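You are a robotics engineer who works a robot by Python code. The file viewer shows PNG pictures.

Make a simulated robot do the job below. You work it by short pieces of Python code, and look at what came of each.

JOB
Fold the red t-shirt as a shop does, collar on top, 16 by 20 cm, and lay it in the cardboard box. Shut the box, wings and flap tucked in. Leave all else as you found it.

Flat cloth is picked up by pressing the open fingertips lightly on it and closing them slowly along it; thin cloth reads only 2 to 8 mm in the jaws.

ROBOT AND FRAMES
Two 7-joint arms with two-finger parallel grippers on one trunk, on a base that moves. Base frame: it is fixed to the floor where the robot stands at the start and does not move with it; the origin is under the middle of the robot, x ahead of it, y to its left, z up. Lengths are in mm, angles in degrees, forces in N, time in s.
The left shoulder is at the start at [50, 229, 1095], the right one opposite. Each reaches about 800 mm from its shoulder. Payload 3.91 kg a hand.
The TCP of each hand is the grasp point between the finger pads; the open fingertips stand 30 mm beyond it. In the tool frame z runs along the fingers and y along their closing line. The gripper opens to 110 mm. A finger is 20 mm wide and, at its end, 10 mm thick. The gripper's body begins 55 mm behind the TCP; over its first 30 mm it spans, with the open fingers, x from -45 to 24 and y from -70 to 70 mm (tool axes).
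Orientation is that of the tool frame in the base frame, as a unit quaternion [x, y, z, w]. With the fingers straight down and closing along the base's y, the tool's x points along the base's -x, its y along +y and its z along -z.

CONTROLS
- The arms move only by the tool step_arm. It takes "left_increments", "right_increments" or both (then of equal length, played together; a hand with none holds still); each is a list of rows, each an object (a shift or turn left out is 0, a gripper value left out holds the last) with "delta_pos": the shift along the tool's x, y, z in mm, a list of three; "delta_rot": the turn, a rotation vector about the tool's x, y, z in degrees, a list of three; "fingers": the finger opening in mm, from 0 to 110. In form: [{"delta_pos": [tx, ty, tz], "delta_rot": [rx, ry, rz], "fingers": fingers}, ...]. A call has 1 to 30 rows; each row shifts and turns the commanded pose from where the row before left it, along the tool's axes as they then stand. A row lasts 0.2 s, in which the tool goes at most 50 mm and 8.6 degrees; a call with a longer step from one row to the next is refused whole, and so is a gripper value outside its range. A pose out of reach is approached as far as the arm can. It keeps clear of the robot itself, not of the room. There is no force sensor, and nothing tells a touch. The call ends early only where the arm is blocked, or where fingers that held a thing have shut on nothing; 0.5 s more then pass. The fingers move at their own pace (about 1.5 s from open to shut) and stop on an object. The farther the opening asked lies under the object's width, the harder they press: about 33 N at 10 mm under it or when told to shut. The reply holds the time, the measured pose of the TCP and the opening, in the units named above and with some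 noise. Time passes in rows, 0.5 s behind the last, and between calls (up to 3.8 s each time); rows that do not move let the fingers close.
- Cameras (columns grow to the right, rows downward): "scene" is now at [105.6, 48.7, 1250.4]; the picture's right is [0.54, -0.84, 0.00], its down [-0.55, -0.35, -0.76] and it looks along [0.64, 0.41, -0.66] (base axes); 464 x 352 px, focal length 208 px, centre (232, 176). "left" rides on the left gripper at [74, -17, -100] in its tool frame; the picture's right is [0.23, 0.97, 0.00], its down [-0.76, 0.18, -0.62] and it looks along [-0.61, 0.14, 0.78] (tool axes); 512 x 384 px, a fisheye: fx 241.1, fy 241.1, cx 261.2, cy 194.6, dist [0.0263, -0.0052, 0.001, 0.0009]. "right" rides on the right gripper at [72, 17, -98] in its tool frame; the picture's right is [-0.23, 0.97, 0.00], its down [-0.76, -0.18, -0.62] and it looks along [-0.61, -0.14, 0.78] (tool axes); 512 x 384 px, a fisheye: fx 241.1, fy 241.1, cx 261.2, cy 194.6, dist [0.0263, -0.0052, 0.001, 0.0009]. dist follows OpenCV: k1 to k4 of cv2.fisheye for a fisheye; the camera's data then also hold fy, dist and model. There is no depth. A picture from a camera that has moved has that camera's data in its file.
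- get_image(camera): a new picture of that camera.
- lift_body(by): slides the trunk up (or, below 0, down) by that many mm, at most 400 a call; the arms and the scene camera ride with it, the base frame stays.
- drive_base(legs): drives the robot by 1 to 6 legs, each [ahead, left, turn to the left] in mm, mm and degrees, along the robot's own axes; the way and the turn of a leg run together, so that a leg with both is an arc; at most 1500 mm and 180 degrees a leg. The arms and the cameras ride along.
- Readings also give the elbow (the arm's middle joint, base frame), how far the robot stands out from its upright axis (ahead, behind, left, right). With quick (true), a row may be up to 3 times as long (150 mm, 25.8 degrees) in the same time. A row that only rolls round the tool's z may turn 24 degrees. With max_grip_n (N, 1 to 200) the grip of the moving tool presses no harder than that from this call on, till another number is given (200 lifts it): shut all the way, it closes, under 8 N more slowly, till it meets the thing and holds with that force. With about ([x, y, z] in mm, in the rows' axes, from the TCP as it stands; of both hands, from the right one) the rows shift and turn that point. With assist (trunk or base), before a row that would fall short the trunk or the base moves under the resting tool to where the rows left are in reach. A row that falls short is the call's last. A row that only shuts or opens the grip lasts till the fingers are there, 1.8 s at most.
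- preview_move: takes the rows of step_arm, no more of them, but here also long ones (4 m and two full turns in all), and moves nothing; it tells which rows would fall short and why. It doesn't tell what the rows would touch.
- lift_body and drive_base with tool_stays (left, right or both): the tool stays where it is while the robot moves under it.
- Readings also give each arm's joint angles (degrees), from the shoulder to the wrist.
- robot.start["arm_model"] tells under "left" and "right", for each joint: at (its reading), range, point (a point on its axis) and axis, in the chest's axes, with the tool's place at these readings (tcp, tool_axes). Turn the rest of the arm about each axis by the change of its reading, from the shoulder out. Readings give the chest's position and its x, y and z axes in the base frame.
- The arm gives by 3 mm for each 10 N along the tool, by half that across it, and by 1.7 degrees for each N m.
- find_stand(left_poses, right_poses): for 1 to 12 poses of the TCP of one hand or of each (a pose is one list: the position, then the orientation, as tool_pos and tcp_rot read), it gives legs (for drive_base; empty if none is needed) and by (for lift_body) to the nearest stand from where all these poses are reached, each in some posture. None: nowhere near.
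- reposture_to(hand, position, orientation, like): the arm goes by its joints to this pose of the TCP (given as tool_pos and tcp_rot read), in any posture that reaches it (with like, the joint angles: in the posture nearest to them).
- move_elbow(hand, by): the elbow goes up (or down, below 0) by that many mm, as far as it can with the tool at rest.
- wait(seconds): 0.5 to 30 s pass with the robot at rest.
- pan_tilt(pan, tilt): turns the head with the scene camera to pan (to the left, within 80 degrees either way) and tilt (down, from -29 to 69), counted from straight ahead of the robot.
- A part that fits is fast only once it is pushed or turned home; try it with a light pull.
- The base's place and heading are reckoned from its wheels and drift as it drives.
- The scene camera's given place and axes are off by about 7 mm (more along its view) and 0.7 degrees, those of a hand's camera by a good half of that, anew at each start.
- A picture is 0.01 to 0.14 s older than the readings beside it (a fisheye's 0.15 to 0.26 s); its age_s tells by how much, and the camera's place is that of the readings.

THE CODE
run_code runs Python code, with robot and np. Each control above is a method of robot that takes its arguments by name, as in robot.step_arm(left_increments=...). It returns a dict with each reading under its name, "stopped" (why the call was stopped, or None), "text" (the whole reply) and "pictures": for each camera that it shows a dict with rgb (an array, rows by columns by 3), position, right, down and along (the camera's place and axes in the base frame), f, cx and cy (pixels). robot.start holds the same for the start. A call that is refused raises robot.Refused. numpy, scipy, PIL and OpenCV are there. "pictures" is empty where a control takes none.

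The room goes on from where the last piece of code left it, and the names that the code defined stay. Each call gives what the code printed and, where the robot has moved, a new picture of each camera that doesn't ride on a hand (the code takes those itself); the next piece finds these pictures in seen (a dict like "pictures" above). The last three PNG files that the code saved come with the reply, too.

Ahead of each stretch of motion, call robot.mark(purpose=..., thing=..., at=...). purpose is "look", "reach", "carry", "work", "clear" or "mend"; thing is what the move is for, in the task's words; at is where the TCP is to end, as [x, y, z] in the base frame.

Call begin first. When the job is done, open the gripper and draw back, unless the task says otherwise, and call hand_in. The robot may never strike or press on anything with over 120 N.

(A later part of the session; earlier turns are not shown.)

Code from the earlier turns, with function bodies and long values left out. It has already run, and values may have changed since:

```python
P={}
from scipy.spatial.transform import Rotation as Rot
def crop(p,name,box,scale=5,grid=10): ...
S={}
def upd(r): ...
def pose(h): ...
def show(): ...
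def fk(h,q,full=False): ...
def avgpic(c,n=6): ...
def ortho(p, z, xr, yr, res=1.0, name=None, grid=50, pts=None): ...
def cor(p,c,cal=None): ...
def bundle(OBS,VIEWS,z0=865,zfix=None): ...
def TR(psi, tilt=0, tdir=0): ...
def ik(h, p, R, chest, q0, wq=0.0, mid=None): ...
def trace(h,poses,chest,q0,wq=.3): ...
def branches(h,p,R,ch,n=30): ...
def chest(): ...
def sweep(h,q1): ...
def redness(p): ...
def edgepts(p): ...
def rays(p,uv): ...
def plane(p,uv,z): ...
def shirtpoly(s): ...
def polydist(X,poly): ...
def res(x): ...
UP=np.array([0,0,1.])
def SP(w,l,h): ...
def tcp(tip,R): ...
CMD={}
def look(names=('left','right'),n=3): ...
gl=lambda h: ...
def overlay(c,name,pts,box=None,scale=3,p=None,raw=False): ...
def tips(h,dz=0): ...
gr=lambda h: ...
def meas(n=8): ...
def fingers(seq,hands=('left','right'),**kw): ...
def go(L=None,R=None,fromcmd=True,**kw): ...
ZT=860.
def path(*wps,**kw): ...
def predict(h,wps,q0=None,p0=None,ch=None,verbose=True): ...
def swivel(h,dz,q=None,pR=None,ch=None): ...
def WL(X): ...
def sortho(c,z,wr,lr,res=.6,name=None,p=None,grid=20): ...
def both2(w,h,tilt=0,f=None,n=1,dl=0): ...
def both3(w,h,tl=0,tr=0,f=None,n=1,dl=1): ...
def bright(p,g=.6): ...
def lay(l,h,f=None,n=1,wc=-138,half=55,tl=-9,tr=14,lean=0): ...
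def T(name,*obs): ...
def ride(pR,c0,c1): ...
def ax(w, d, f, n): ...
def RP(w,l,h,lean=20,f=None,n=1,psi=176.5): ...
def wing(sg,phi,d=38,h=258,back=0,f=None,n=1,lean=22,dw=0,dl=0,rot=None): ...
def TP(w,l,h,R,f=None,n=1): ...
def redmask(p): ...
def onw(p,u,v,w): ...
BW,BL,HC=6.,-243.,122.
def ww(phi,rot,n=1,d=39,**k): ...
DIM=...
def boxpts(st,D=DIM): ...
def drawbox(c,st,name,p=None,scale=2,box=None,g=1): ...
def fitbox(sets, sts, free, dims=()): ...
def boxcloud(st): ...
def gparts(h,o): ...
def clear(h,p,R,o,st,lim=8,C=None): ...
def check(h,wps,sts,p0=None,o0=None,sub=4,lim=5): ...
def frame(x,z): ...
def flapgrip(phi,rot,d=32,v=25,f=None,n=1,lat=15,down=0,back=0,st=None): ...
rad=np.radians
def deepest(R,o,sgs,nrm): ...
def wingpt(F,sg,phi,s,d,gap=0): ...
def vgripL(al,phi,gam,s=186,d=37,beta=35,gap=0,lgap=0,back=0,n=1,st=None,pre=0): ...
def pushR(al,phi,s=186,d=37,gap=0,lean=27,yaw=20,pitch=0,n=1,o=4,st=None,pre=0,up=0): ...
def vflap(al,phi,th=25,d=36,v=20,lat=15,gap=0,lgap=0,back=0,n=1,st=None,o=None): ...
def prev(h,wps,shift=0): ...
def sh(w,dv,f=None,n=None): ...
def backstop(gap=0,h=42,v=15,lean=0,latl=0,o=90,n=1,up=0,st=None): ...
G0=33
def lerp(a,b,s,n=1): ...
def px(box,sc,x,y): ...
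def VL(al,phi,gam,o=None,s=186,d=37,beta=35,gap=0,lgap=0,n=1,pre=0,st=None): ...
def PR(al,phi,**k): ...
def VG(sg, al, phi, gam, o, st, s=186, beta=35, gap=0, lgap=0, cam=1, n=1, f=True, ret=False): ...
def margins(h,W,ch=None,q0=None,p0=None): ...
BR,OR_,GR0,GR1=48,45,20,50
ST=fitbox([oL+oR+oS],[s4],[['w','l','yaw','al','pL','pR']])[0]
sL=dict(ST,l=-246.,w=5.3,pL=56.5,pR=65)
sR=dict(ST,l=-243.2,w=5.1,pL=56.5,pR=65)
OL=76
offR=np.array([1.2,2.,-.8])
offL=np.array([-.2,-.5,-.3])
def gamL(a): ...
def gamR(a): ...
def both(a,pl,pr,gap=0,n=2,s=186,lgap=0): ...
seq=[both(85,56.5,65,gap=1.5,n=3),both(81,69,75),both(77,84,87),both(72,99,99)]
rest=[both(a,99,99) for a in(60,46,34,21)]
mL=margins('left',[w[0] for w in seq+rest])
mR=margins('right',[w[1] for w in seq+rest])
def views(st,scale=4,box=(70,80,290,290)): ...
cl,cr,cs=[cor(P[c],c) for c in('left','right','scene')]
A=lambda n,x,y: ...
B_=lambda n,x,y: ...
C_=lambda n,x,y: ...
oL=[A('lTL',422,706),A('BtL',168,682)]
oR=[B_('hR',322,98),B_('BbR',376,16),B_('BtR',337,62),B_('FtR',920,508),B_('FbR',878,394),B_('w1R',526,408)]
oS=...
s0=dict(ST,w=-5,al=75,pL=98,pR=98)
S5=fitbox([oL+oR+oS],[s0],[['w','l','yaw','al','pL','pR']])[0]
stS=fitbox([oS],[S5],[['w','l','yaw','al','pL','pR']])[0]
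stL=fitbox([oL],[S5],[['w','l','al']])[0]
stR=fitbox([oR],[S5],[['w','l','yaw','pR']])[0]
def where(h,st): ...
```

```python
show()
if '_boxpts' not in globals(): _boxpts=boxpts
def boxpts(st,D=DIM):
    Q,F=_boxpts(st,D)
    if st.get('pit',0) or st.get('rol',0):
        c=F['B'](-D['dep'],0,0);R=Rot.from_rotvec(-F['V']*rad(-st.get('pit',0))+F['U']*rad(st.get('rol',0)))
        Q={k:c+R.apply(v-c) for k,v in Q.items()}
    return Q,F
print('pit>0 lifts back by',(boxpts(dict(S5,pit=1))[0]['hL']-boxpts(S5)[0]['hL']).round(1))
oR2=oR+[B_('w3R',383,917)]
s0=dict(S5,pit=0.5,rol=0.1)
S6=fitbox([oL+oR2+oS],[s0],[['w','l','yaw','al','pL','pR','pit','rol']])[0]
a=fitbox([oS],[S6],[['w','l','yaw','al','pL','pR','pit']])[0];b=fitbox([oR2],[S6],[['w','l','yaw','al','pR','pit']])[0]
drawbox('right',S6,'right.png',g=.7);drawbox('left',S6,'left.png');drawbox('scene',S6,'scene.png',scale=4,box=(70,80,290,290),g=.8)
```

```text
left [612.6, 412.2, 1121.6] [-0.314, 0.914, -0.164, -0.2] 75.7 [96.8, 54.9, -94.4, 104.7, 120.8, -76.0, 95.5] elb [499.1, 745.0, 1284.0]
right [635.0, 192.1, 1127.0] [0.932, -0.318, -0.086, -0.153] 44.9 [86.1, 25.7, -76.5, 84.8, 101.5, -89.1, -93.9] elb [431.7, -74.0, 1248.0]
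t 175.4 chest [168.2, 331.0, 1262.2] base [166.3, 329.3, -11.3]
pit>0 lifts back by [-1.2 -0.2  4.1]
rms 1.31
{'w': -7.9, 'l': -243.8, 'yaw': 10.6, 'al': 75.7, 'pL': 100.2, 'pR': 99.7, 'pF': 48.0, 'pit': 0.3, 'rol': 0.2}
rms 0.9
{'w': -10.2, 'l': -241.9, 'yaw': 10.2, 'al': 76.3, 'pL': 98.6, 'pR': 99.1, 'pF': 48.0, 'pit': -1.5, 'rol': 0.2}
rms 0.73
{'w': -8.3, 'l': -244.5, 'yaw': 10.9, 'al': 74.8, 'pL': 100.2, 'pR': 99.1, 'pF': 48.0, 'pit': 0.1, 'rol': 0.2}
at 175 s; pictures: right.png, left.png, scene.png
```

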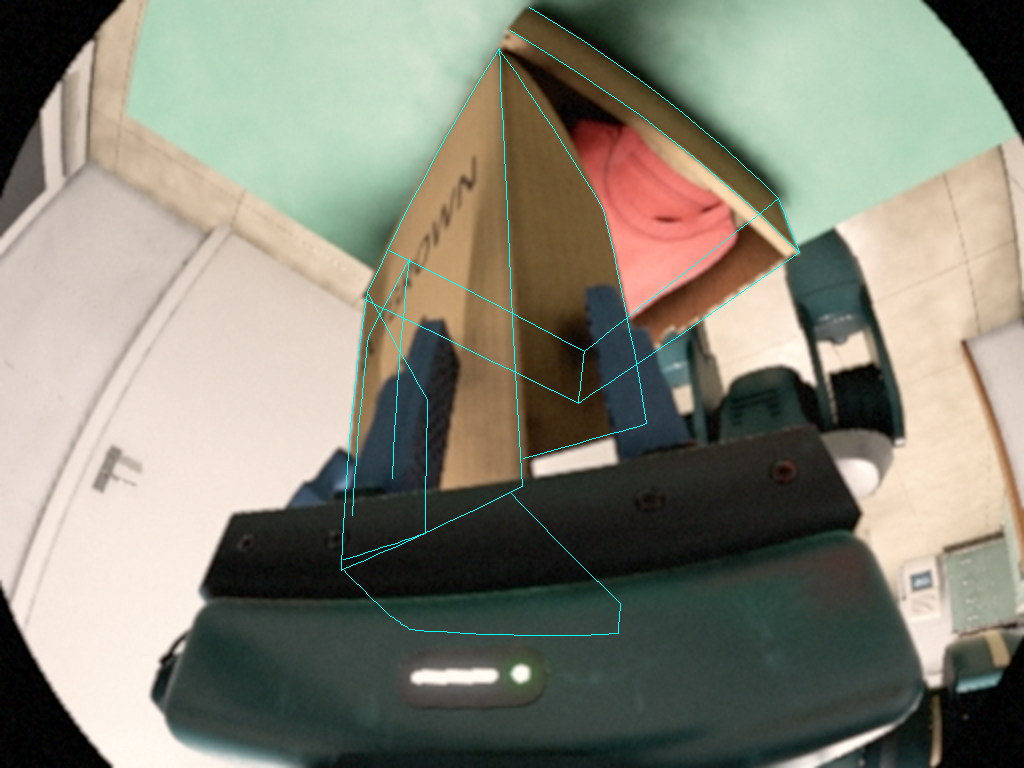

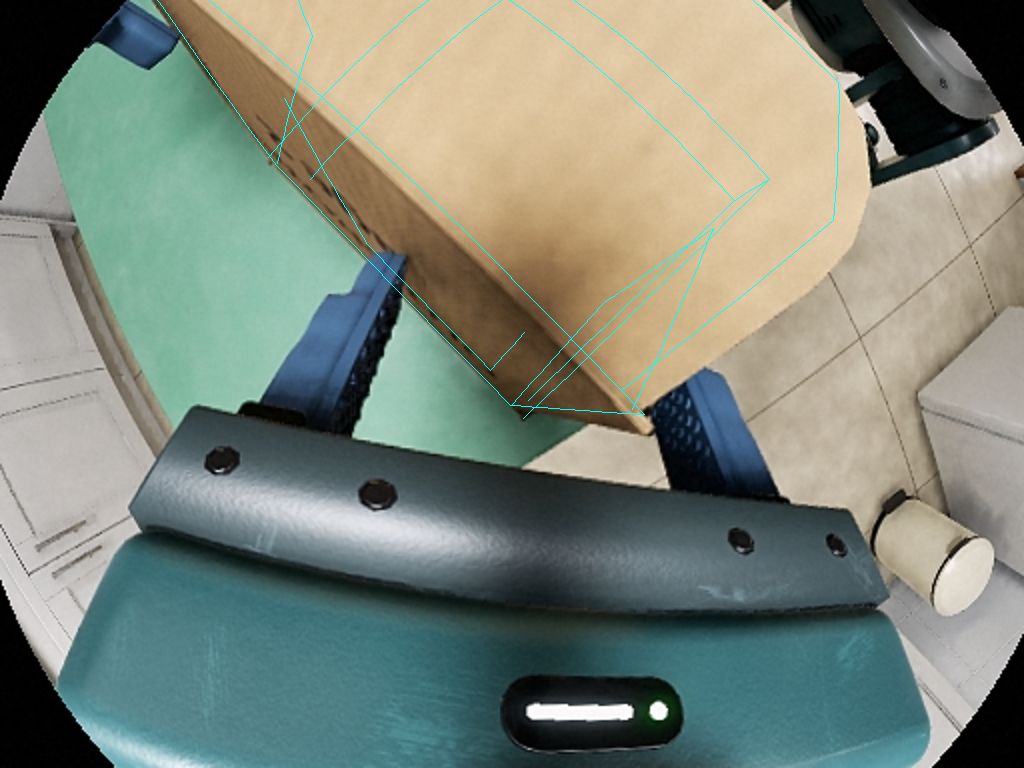

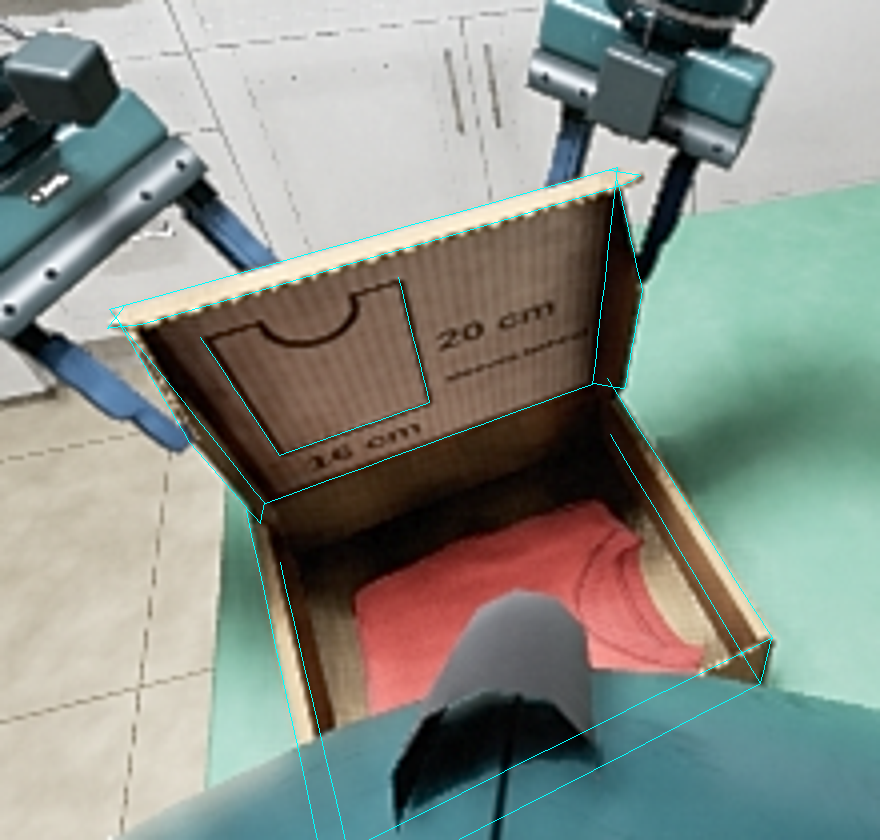

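```python
def gamL(a): return np.interp(a,[21,72,90],[78,43.2,G0])
seq=[both(69,99,99,s=184.5,n=2),both(62,99,99,s=184,n=2),both(55,99,99,s=184,n=2),both(47,99,99,s=184,n=3)]
path(*seq)
sL0,sR0=dict(sL),dict(sR)
def views(st,scale=4,box=(70,80,290,290)):
    look();avgpic('scene');s_=dict(S6,pit=0,rol=0,**st);drawbox('right',s_,'right.png',g=.7);drawbox('left',dict(s_,l=s_['l']-2.5),'left.png',g=.8);drawbox('scene',s_,'scene.png',scale=scale,box=box,g=.8)
views(dict(al=50,pL=99,pR=99))
```

```text
left at [ 546.4  406.5 1072.3] err [-0.4  1.6  1.5] rot [-0.1  0.2 -0.2] grip 76.2 q [90.0, 65.0, -96.0, 126.0, 105.0, -58.0, 96.0] elb [462.0, 784.0, 1261.0]
right at [ 565.2  180.1 1077.8] err [-1.1 -2.1  1.7] rot [-0.2  0.   0.2] grip 45.1 q [75.0, 45.0, -76.0, 115.0, 90.0, -67.0, -94.0] elb [353.0, -150.0, 1205.0]
at 177 s; pictures: scene, right.png, left.png, scene.png
```

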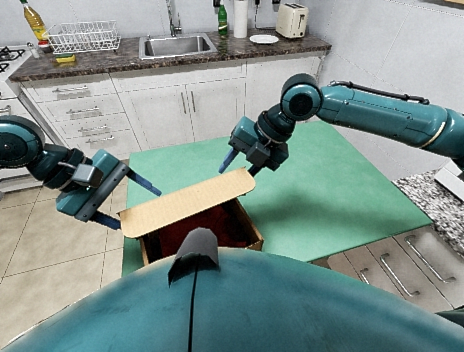

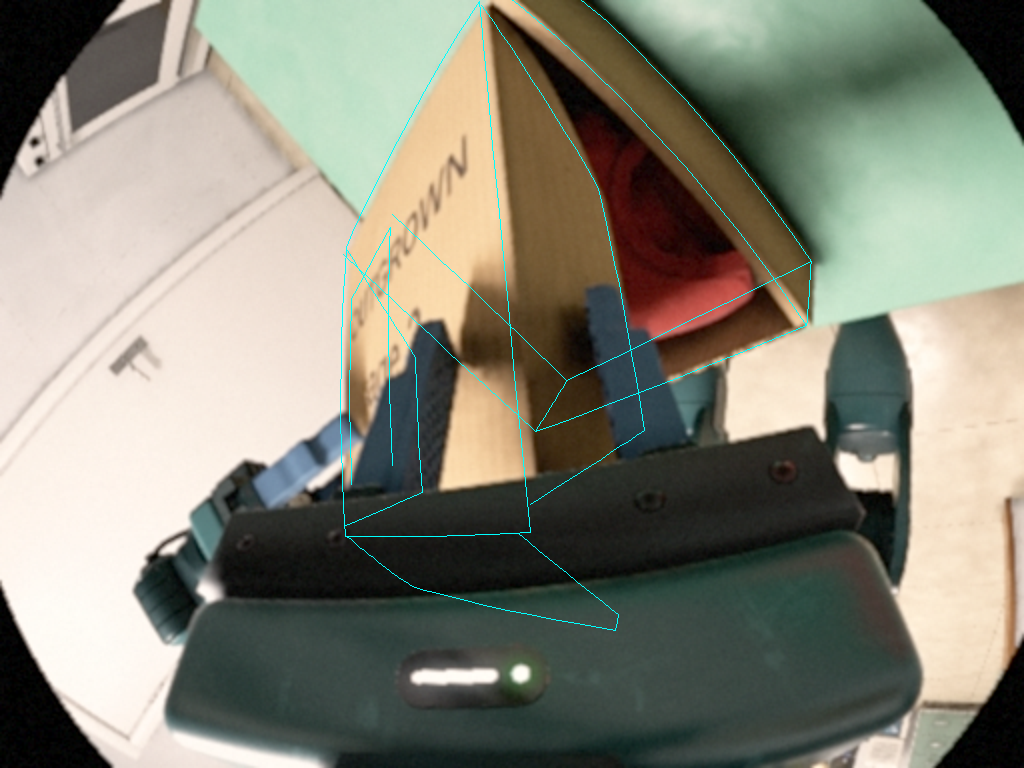

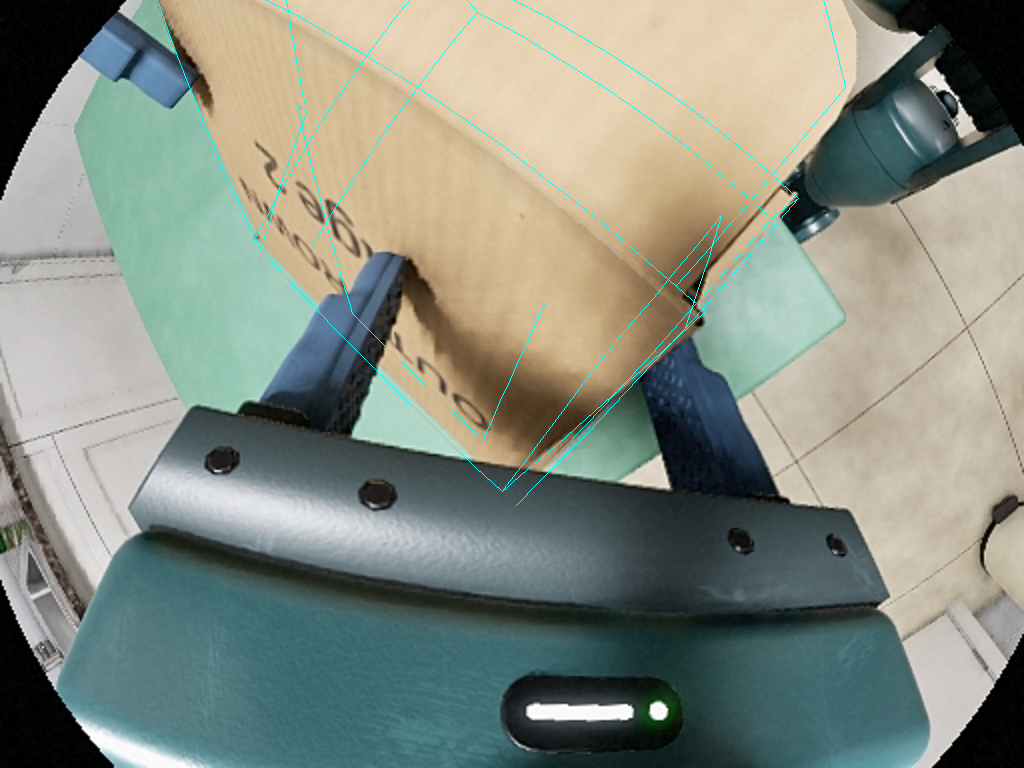

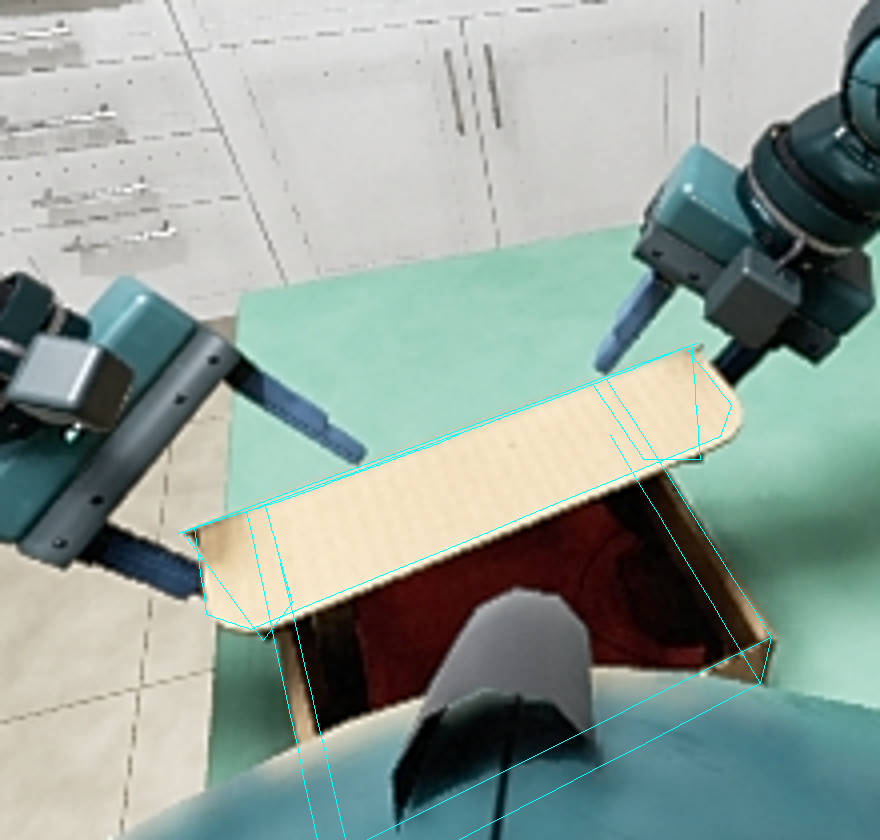

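```python
def gamL(a): return np.interp(a,[18,47,72,90],[82,60.3,43.2,G0])
seq=[both(40,99,99,s=184,n=3),both(33,99,99,s=184,n=3),both(26,99,99,s=184,n=2),both(18.5,98,98,s=184,n=3)]
mL=margins('left',[w[0] for w in seq]);mR=margins('right',[w[1] for w in seq]);print(mL[:2],mL[2][-1],mR[:2],mR[2][-1])
l,r=seq[-1];s_=dict(S6,pit=0,rol=0,al=20,pL=98,pR=98)
print(clear('left',l[0]-offL,l[1],OL,dict(s_,l=-246.3),14),clear('right',r[0]-offR,r[1],OR_,s_,14))
assert min(mL[0],mR[0])>=4
path(*seq)
views(dict(al=20,pL=98,pR=98))
```

```text
(11, np.float64(0.0)) [78, 67, -105, 133, 81, -41, 89] (18, np.float64(0.0)) [56, 59, -81, 126, 67, -38, -107]
[('f-', 'lid', -0.9), ('f+', 'wingL', -2.7), ('F+', 'wingL', 6.6), ('f+', 'walls', 9.0)] [('f-', 'lid', -0.5), ('F-', 'lid', 8.5), ('f+', 'wingR', 1.8), ('F+', 'wingR', 11.9)]
left at [505.1 402.3 990.8] err [-0.3  1.4  1.3] rot [ 0.2  0.2 -0.2] grip 76.0 q [80.0, 67.0, -106.0, 133.0, 82.0, -41.0, 88.0] elb [449.0, 792.0, 1231.0]
right at [517.2 171.2 994.4] err [-1.3 -2.4  1.2] rot [-0.2  0.   0.2] grip 45.1 q [55.0, 59.0, -80.0, 127.0, 67.0, -38.0, -108.0] elb [266.0, -183.0, 1165.0]
at 180 s; pictures: scene, right.png, left.png, scene.png
```

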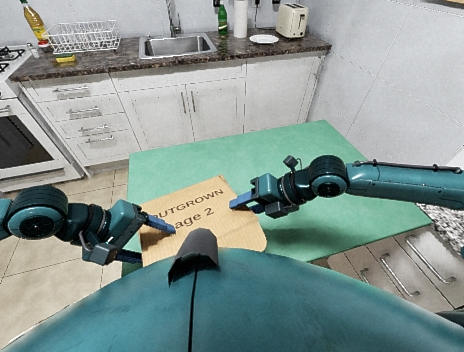

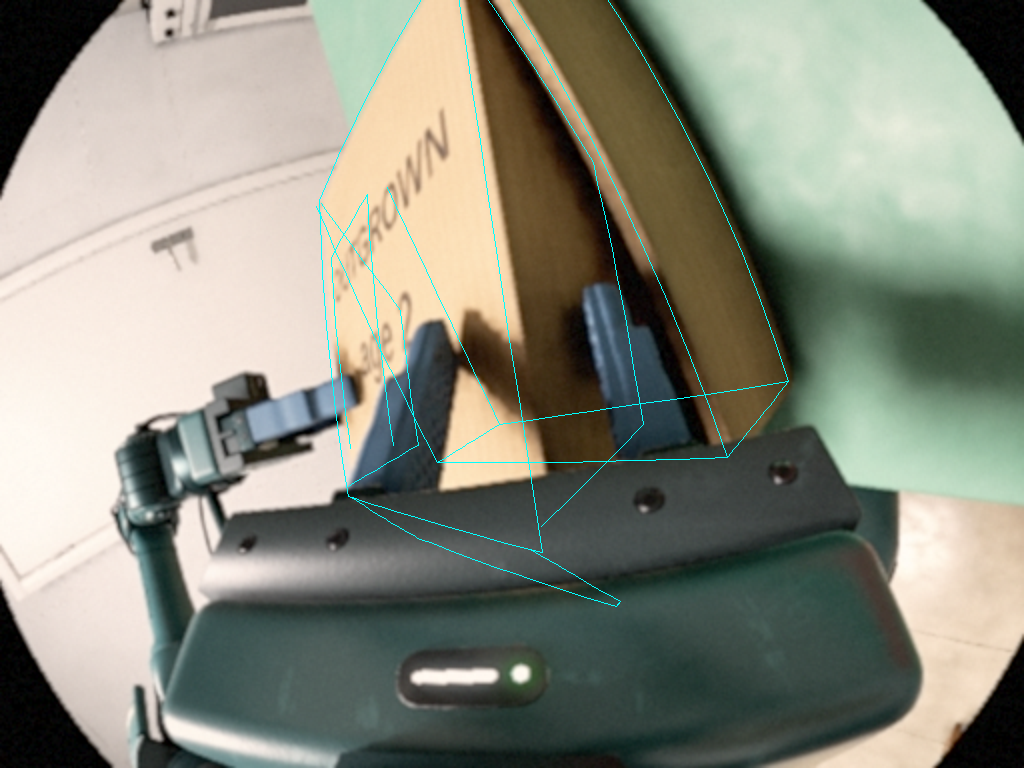

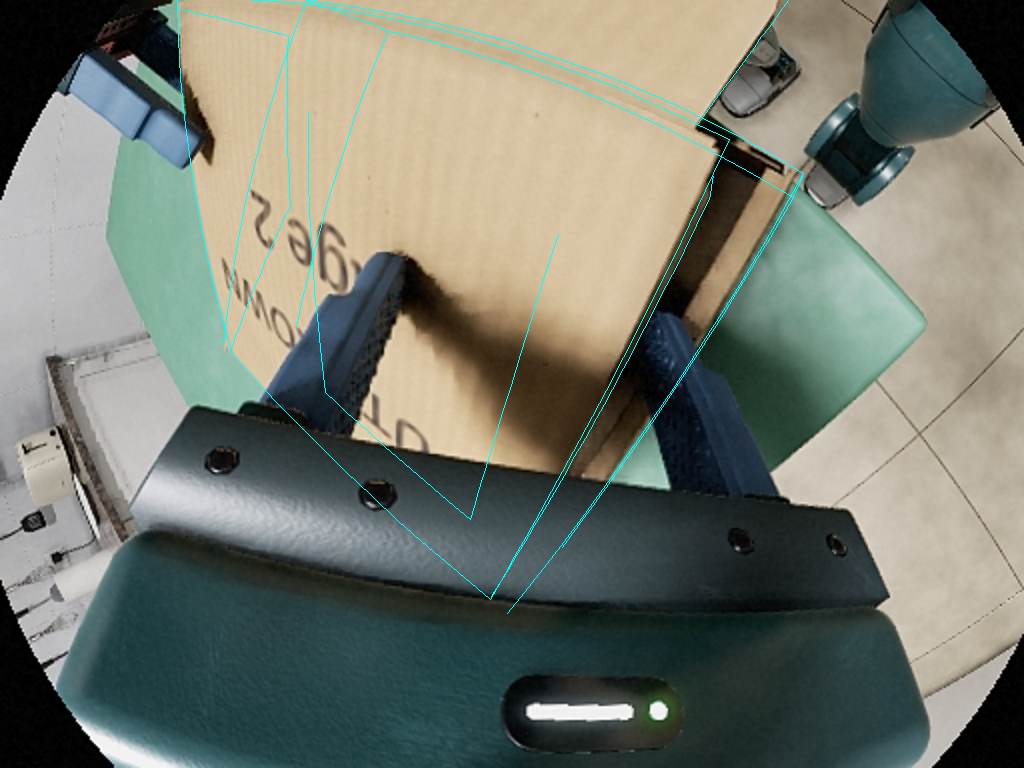

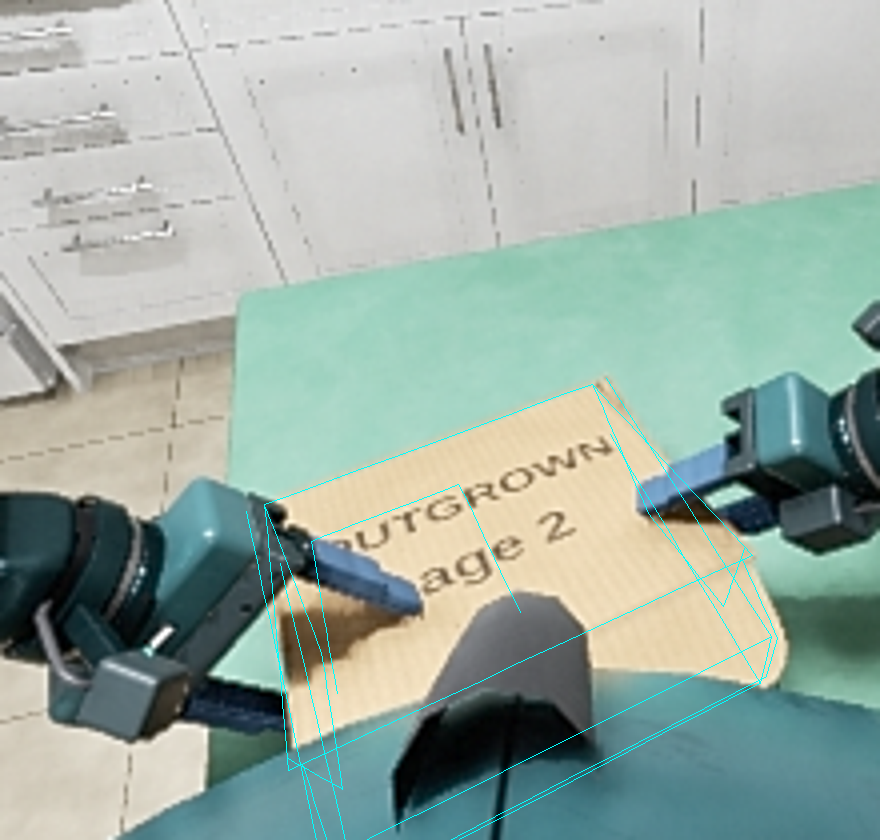

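```python
cl,cr,cs=[cor(P[c],c) for c in('left','right','scene')]
A=lambda n,x,y:(cl,n,*px((0,0),2,x,y));B_=lambda n,x,y:(cr,n,*px((0,0),2,x,y));C_=lambda n,x,y:(cs,n,*px((70,80),4,x,y))
oL=[A('lTL',719,147),A('f0L',699,127),A('FtL',797,169)]
oR=[B_('FbR',790,377),B_('hL',321,203)]
oS=[C_('BtR',606,375),C_('hR',594,383),C_('hL',266,500),C_('lTR',753,552)]
s0=dict(S6,pit=0,rol=0,al=20,pL=98,pR=98)
S7=fitbox([oL+oR+oS],[s0],[['w','l','yaw','al']])[0];fitbox([oL],[S7],[['w','l','al']]);fitbox([oS],[S7],[['w','l','al']])
def VF(al,phi,o,st,beta=35,v=5,lat=10,gap=0,lgap=0,back=0,n=1,f=True,ret=False):
    Q,F=boxpts(dict(st,al=al));b=rad(beta);N,Sd,V=F['N'],F['S'],F['V']
    a=(-N*np.cos(b)+Sd*np.sin(b))*np.cos(rad(lat))+V*np.sin(rad(lat));R=frame(V,-a)
    p_=rad(phi);nF=Sd*np.sin(p_)-N*np.cos(p_);k=1 if R.apply([0,1,0])@Sd>0 else -1
    co=deepest(R,o,[k],nF);ci=deepest(R,o,[-k],-N);nn=(co-ci)@N-1.5-lgap
    s=DIM['Ls']+(1.5+gap+nn*np.cos(p_))/np.sin(p_);p=F['lid'](v,s,nn)-co
    if ret: return np.round([nn,s,(p+ci-F['H'])@Sd,(p+co)[2]-ZT],1)
    return (p+back*a,R,o if f else None,n)
S7.update(pL=89,pR=89)
OF=64
for a,ph in((20,48),(20,106),(13.6,106),(10.5,104)): print(a,ph,VF(a,ph,OF,S7,ret=True))
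hd=rad(S['robot x, y, heading'][2]);HD=np.array([np.cos(hd),np.sin(hd),0])
for shf in(60,75):
  for lat in(0,15):
    ch=chest()-np.r_[HD*shf,0]
    W=[VF(20,48,OF,S7,lat=lat,gap=6,lgap=3,back=45),VF(20,48,OF,S7,lat=lat,gap=4),VF(20,106,OF,S7,lat=lat),VF(10.5,104,OF,S7,lat=lat)]
    print(shf,lat,margins('right',W,ch=ch));prev('right',[sh((*CMD['right'],0,1),UP*80)]+W,shf)
  print(margins('left',[backstop(gap=18,up=55,v=0,o=80,st=S7),backstop(v=0,o=80,st=S7)],ch=ch))
```

```text
rms 1.11
{'w': -6.4, 'l': -244.3, 'yaw': 10.6, 'al': 19.7, 'pL': 98.0, 'pR': 98.0, 'pF': 48.0, 'pit': 0.0, 'rol': 0.0}
rms 1.0
{'w': -5.9, 'l': -245.1, 'yaw': 10.6, 'al': 18.9, 'pL': 98.0, 'pR': 98.0, 'pF': 48.0, 'pit': 0.0, 'rol': 0.0}
rms 0.33
{'w': -4.9, 'l': -242.7, 'yaw': 10.6, 'al': 19.6, 'pL': 98.0, 'pR': 98.0, 'pF': 48.0, 'pit': 0.0, 'rol': 0.0}
20 48 [ 35.8 268.5 215.3 127.2]
20 106 [ 35.8 225.6 172.4 112.5]
13.6 106 [ 35.8 225.6 172.4  87.2]
10.5 104 [ 35.8 226.9 173.7  75.2]
60 0 (4, np.float64(0.0), [[66, 16, -72, 128, 62, -111, -9], [63, 18, -77, 125, 55, -105, -12], [63, 16, -78, 115, 53, -99, -19], [59, 20, -85, 120, 38, -94, -14]])
right 60 every row is in reach
60 15 (12, np.float64(0.0), [[67, 27, -71, 131, 67, -91, -14], [62, 26, -76, 127, 59, -87, -16], [62, 24, -77, 117, 60, -83, -23], [57, 27, -82, 123, 42, -77, -20]])
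right 60 every row is in reach
(32, np.float64(0.0), [[88, 12, -105, 55, 98, -76, 60], [83, 12, -108, 57, 95, -71, 63]])
75 0 (7, np.float64(0.0), [[68, 17, -72, 125, 62, -108, -11], [64, 19, -78, 122, 55, -103, -14], [65, 17, -78, 112, 54, -97, -20], [60, 20, -85, 118, 39, -92, -16]])
right 75 every row is in reach
75 15 (15, np.float64(0.0), [[68, 28, -72, 128, 68, -89, -16], [64, 26, -77, 125, 61, -85, -18], [64, 24, -77, 114, 61, -81, -25], [58, 27, -82, 120, 44, -75, -22]])
right 75 every row is in reach
(32, np.float64(0.0), [[87, 9, -105, 48, 99, -77, 56], [83, 9, -107, 50, 97, -71, 59]])
at 180 s; pictures: scene
```

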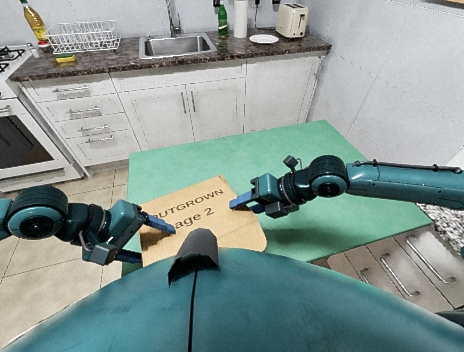

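```python
Q,F=boxpts(S7);U,V=F['U'],F['V'];LAT=15;SHF=80
cL=(*CMD['left'],None,1);cR=(*CMD['right'],None,1);zR=CMD['right'][1].apply([0,0,1])
H1=sh(VF(19.7,48,OF,S7,lat=LAT,gap=8,lgap=3,back=62,n=4),HD*SHF)
r1=sh(cR,V*13+UP*1,n=3);r2=sh(lerp((r1[0],r1[1],45,1),H1,.12),-zR*34+UP*22,n=3,f=OF);r3=sh(lerp(r2,H1,.55,n=4),UP*12)
Rw=[r1,r2,r3,H1];l1=sh(cL,-V*13,n=3)
check('right',Rw,S7,lim=10,sub=6);check('right',[sh(H1,-HD*SHF)],S7,p0=H1[:2],o0=OF,lim=20,sub=8);check('left',[l1],dict(S7,l=-245.5),lim=10)
mg=margins('right',Rw);print(mg);assert mg[0]>=4 and mg[1]<1
go(None,Rw,preview=True)
```

```text
right 0 {('f-', 'lid'): -0.4, ('F-', 'lid'): 8.9, ('f+', 'wingR'): -1.1, ('F+', 'wingR'): 8.8}
right 1 {('f-', 'lid'): 8.3}
left 0 {('f-', 'lid'): -1.3, ('f+', 'wingL'): -4.0, ('F+', 'wingL'): 6.4, ('f+', 'walls'): 8.6}
(7, np.float64(0.0), [[56, 61, -80, 126, 70, -37, -111], [61, 65, -76, 134, 74, -46, -98], [69, 46, -73, 136, 68, -73, -46], [73, 30, -73, 130, 72, -87, -15]])
15 rows: every row is in reach
at 180 s; pictures: scene
```

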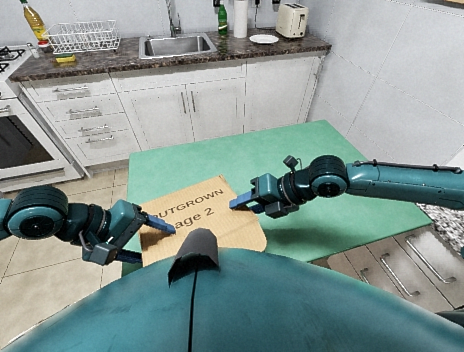

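```python
tgt=VF(19.7,48,OF,S7,lat=LAT,gap=4)[0]
robot.mark(purpose='reach',thing='flap of the cardboard box',at=[float(x) for x in tgt])
go([l1,sh(l1,0*V,n=1),sh(l1,0*V,n=1),sh(l1,0*V,n=1)],Rw)
look();avgpic('scene');drawbox('right',S7,'right.png',g=.7);drawbox('left',dict(S7,l=-245.5),'left.png',g=.8);drawbox('scene',S7,'scene.png',scale=4,box=(70,80,290,290),g=.8)
```

```text
left at [504.  415.5 990.8] err [0.2 1.7 1.3] rot [ 0.1  0.1 -0. ] grip 75.6 q [79.0, 70.0, -106.0, 133.0, 84.0, -41.0, 85.0] elb [436.0, 801.0, 1234.0]
right at [ 492.   249.4 1088.6] err [-1.5 -1.1  1.8] rot [-0.3  0.1 -0.1] grip 64.1 q [73.0, 30.0, -73.0, 130.0, 72.0, -88.0, -15.0] elb [408.0, -92.0, 1188.0]
at 183 s; pictures: scene, right.png, left.png, scene.png
```

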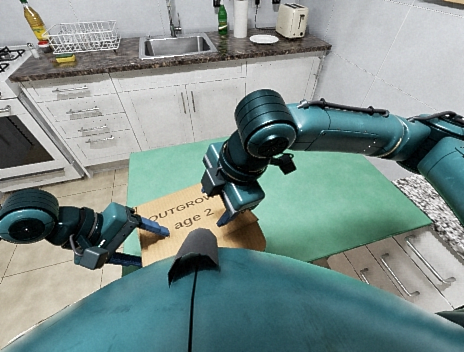

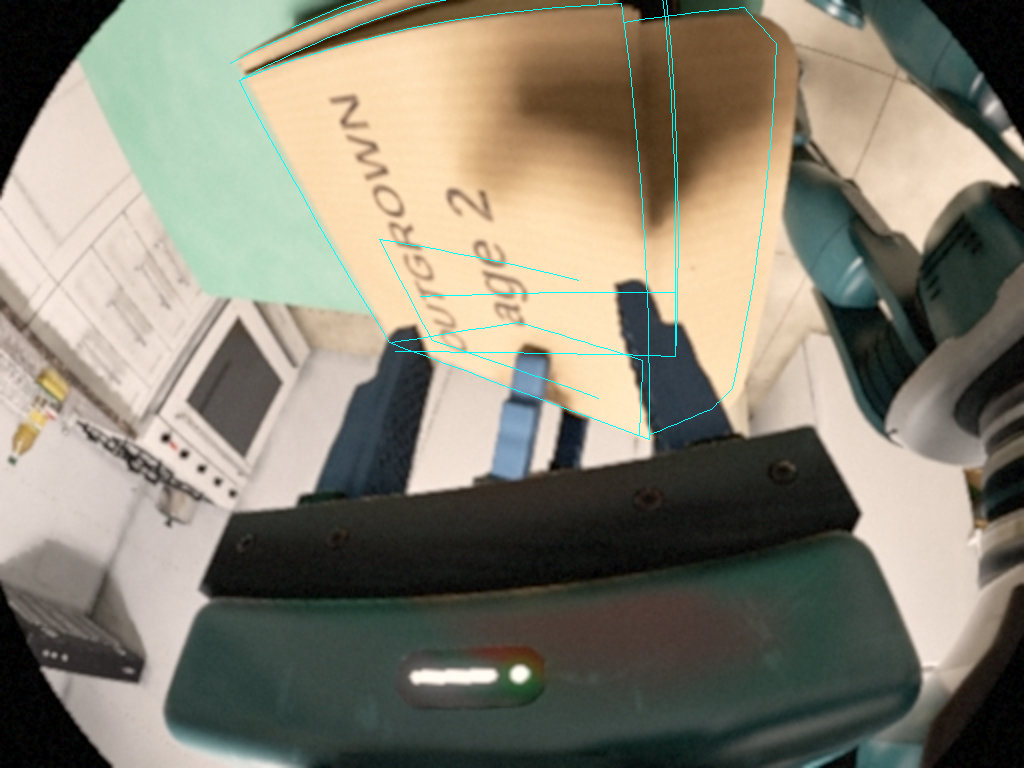

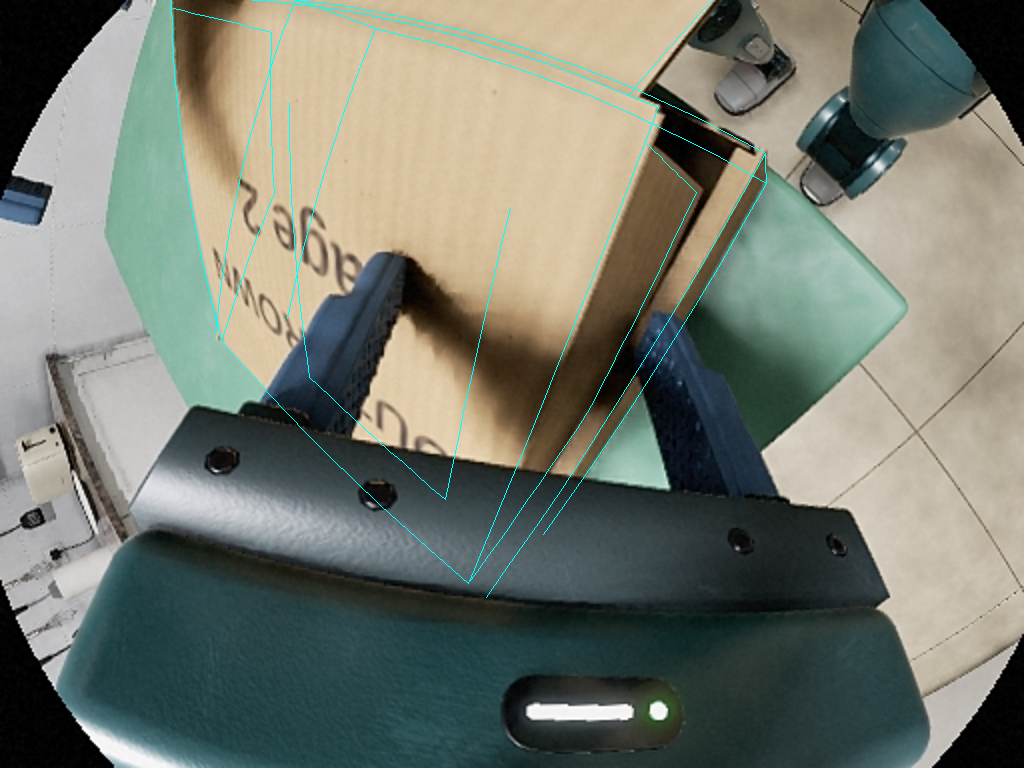

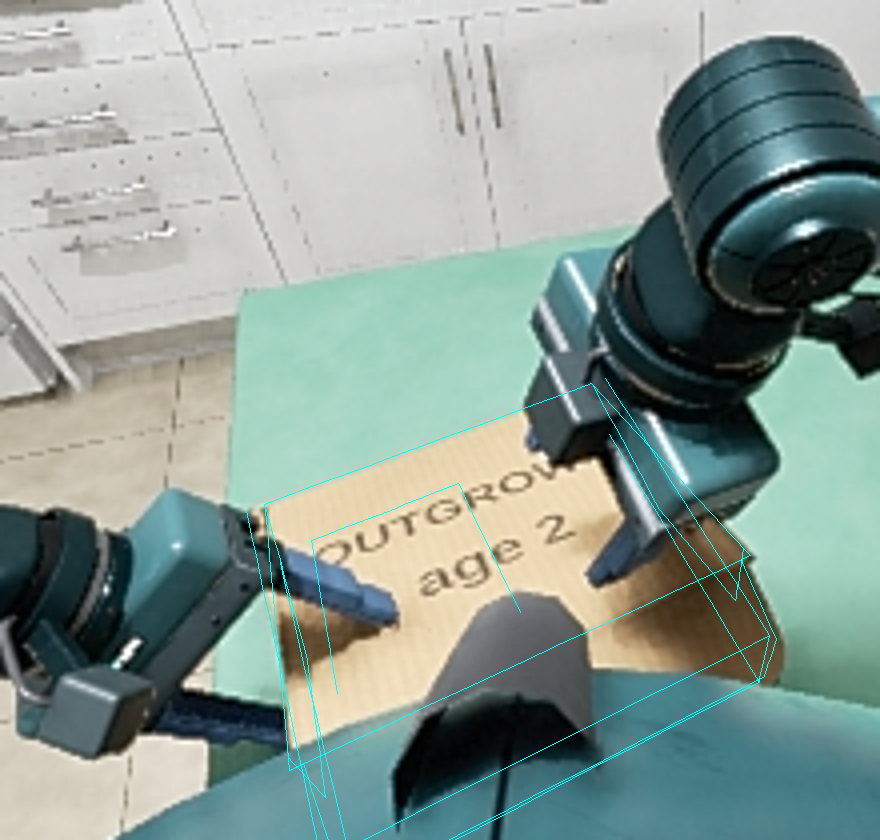

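```python
pl0=pose('left')
r=upd(robot.drive_base(legs=[[-SHF,0,0]],tool_stays='left'));show()
print('left drift',(pose('left')[0]-pl0[0]).round(1))
for h in('left','right'): CMD[h]=pose(h)
look();avgpic('scene');drawbox('right',S7,'right.png',g=.7);drawbox('left',dict(S7,l=-245.5),'left.png',g=.8);drawbox('scene',S7,'scene.png',scale=4,box=(70,80,290,290),g=.8)
```

```text
left [503.4, 415.5, 991.1] [-0.128, 0.944, -0.297, -0.066] 75.7 [79.4, 61.4, -100.6, 117.1, 97.2, -44.2, 73.5] elb [392.9, 788.2, 1229.1]
right [412.9, 265.0, 1088.8] [0.749, -0.637, -0.008, -0.183] 64.1 [73.2, 30.2, -73.2, 129.9, 72.4, -87.6, -15.1] elb [329.0, -75.9, 1187.9]
t 185.5 chest [88.8, 346.8, 1262.8] base [88.9, 349.5, -11.3]
left drift [-0.6  0.   0.3]
at 186 s; pictures: scene, right.png, left.png, scene.png
```

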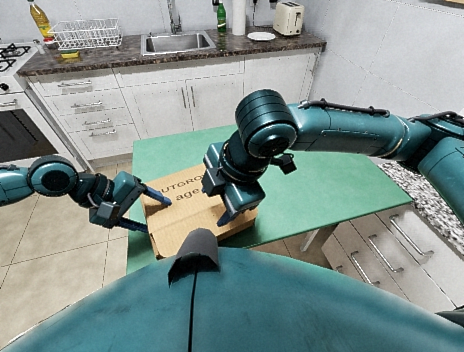

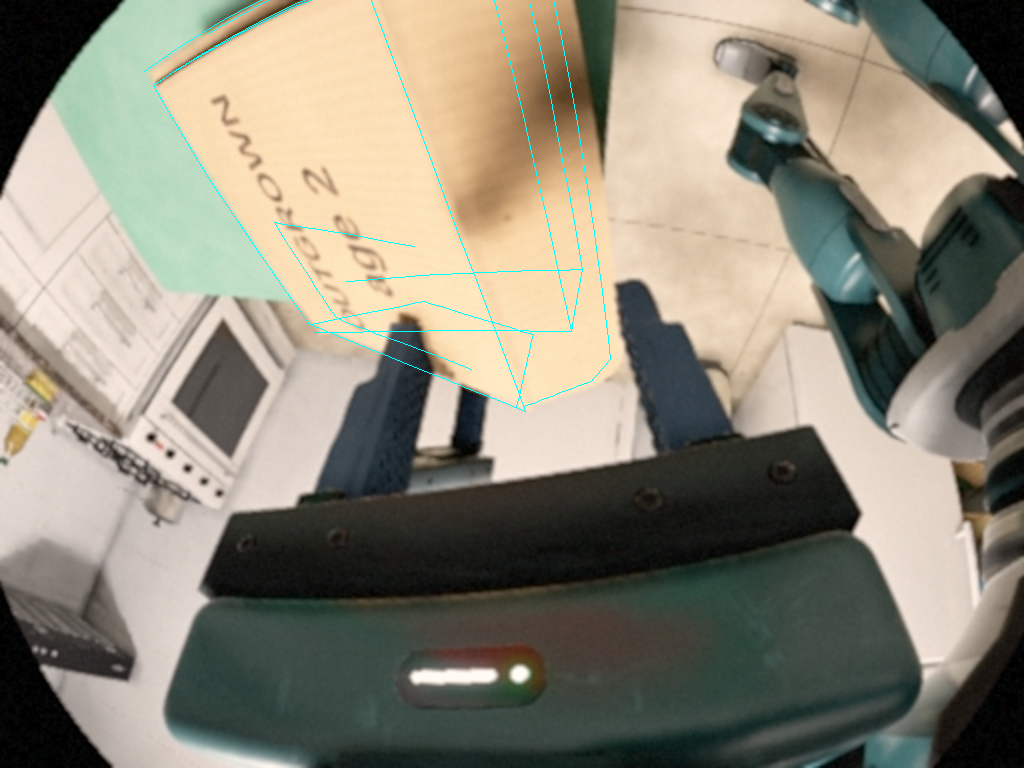

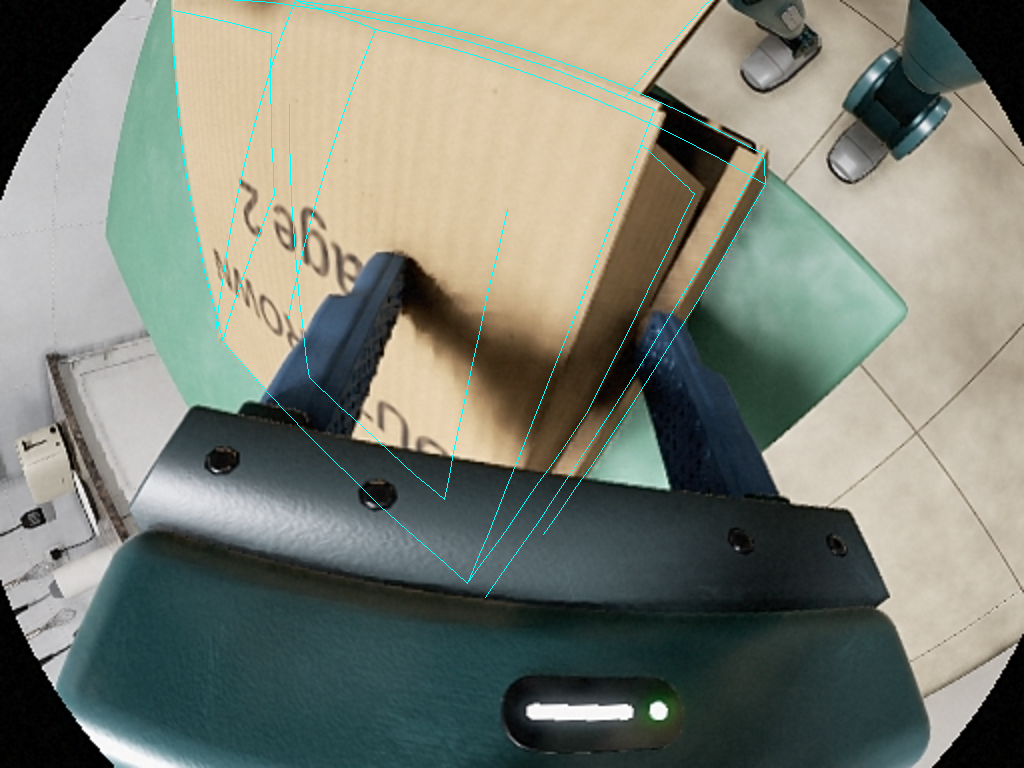

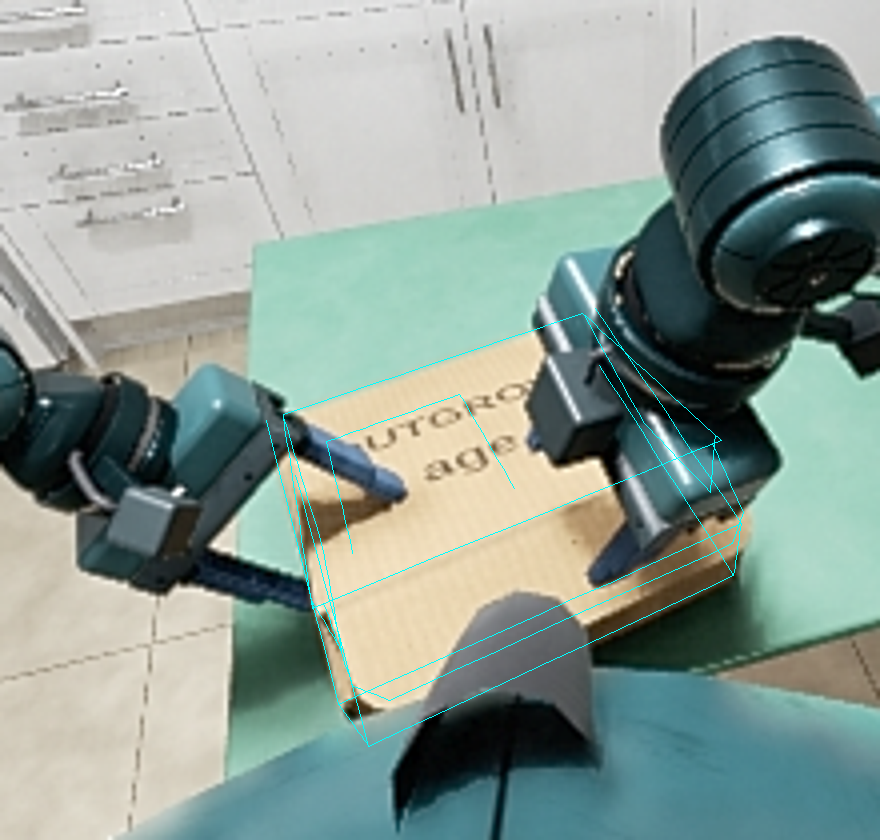

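```python
sR=dict(S7,w=-8.3,al=19.4,pF=43);sL=dict(S7,w=-5.5,l=-245,al=19.4,pF=43);offR=np.array([1.5,1.3,-1.3])
drawbox('right',sR,'right.png',g=1)
Q,F=boxpts(sR);U,V=F['U'],F['V']
a1=sh(VF(19.4,43,OF,sR,lat=LAT,gap=5,lgap=1,back=14,n=3,f=False),offR);a2=sh(VF(19.4,43,OF,sR,lat=LAT,gap=2,n=2,f=False),offR)
check('right',[sh(a1,-offR),sh(a2,-offR)],sR,lim=10);print(VF(19.4,43,OF,sR,lat=LAT,gap=2,ret=True))
cL=(*CMD['left'],76,1);zL=CMD['left'][1].apply([0,0,1])
b2=backstop(gap=16,up=62,v=-12,o=None,st=sL,n=3,latl=6);b3=backstop(gap=9,up=8,v=0,o=None,st=sL,n=3);b4=backstop(gap=2,v=0,o=None,st=sL,n=2)
l1=sh(cL,-zL*26+UP*22+U*14,n=3);l1=(l1[0],l1[1],None,3)
m=lerp((*l1[:2],76,1),(*b2[:2],76,1),.55,n=4);m=(m[0]+UP*20,m[1],None,4)
Lw=[l1,m,b2,b3,b4]
check('left',Lw,sL,lim=14,sub=6);print(margins('left',Lw),margins('right',[a1,a2]))
```

```text
right 1 {('f-', 'lid'): -0.5, ('f-', 'flap'): 6.4, ('f+', 'flap'): 0.9}
[ 35.8 277.8 224.6 127.5]
left 0 {('f-', 'lid'): 8.5, ('f+', 'wingL'): 8.5}
left 3 {('f+', 'lid'): 9.5, ('f-', 'lid'): 9.5, ('f+', 'walls'): 9.5, ('f-', 'walls'): 9.5, ('F+', 'lid'): 8.9, ('F-', 'lid'): 8.9, ('F+', 'walls'): 9.7, ('F-', 'walls'): 9.7}
left 4 {('f+', 'lid'): 4.8, ('f-', 'lid'): 4.8, ('F+', 'lid'): 1.5, ('F-', 'lid'): 1.5, ('f+', 'walls'): 2.5, ('f-', 'walls'): 2.5, ('F+', 'walls'): 1.5, ('F-', 'walls'): 1.5}
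(27, np.float64(0.0), [[84, 65, -97, 117, 104, -51, 70], [90, 40, -99, 90, 101, -65, 69], [87, 16, -102, 55, 99, -73, 56], [82, 7, -105, 43, 97, -73, 55], [82, 8, -106, 45, 96, -72, 56]]) (15, np.float64(0.0), [[68, 28, -79, 127, 63, -83, -16], [67, 27, -80, 125, 61, -82, -17]])
at 186 s; pictures: right.png
```

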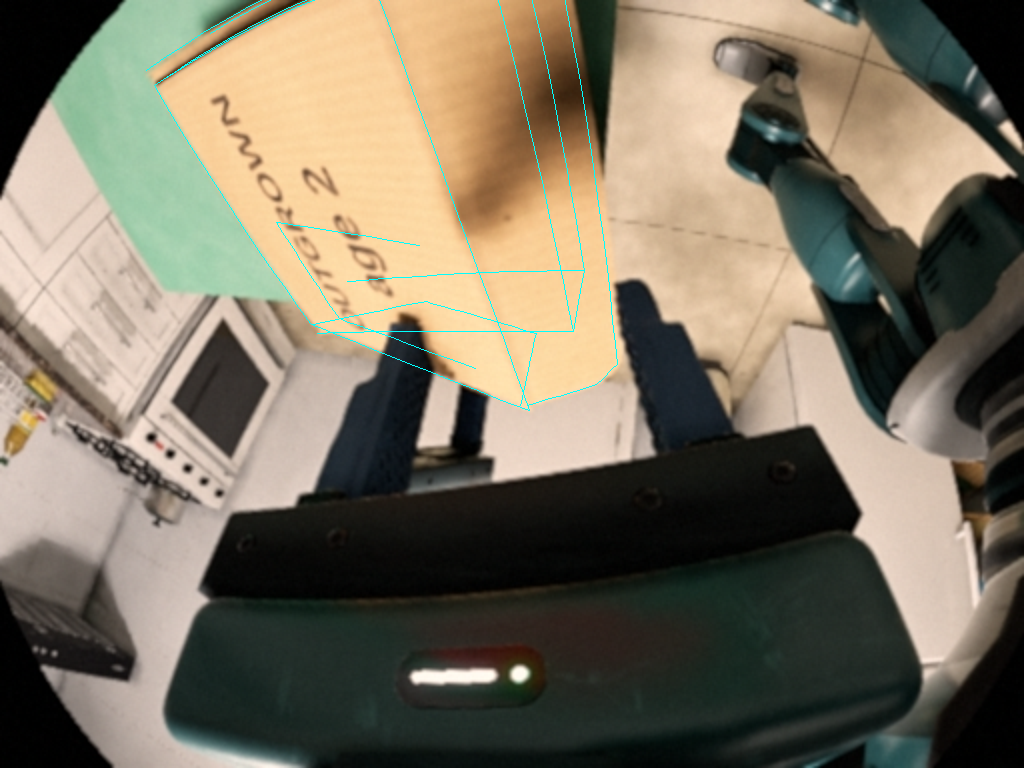

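```python
robot.mark(purpose='reach',thing='flap of the cardboard box',at=[float(x) for x in a2[0]])
go(None,[a1,a2])
pr=avgpic('right',3);drawbox('right',sR,'right0.png',g=1)
robot.mark(purpose='reach',thing='back of the cardboard box',at=[float(x) for x in b4[0]])
go(Lw,None)
look();avgpic('scene');drawbox('right',sR,'right.png',g=.8);drawbox('left',sL,'left.png',g=.8);drawbox('scene',dict(S7,pF=43),'scene.png',scale=4,box=(70,80,290,290),g=.8)
```

```text
right at [ 426.3  284.7 1024.2] err [ 0.6 -0.4  0.2] rot [0.2 0.1 0.1] grip 64.1 q [67.0, 27.0, -80.0, 125.0, 61.0, -82.0, -17.0] elb [327.0, -62.0, 1153.0]
left at [689.3 321.7 930.4] err [ 0.   0.4 -1.6] rot [-0.1  0.1  0. ] grip 75.6 q [81.0, 8.0, -104.0, 46.0, 95.0, -72.0, 56.0] elb [487.0, 526.0, 1209.0]
at 190 s; pictures: scene, right.png, left.png, scene.png
```

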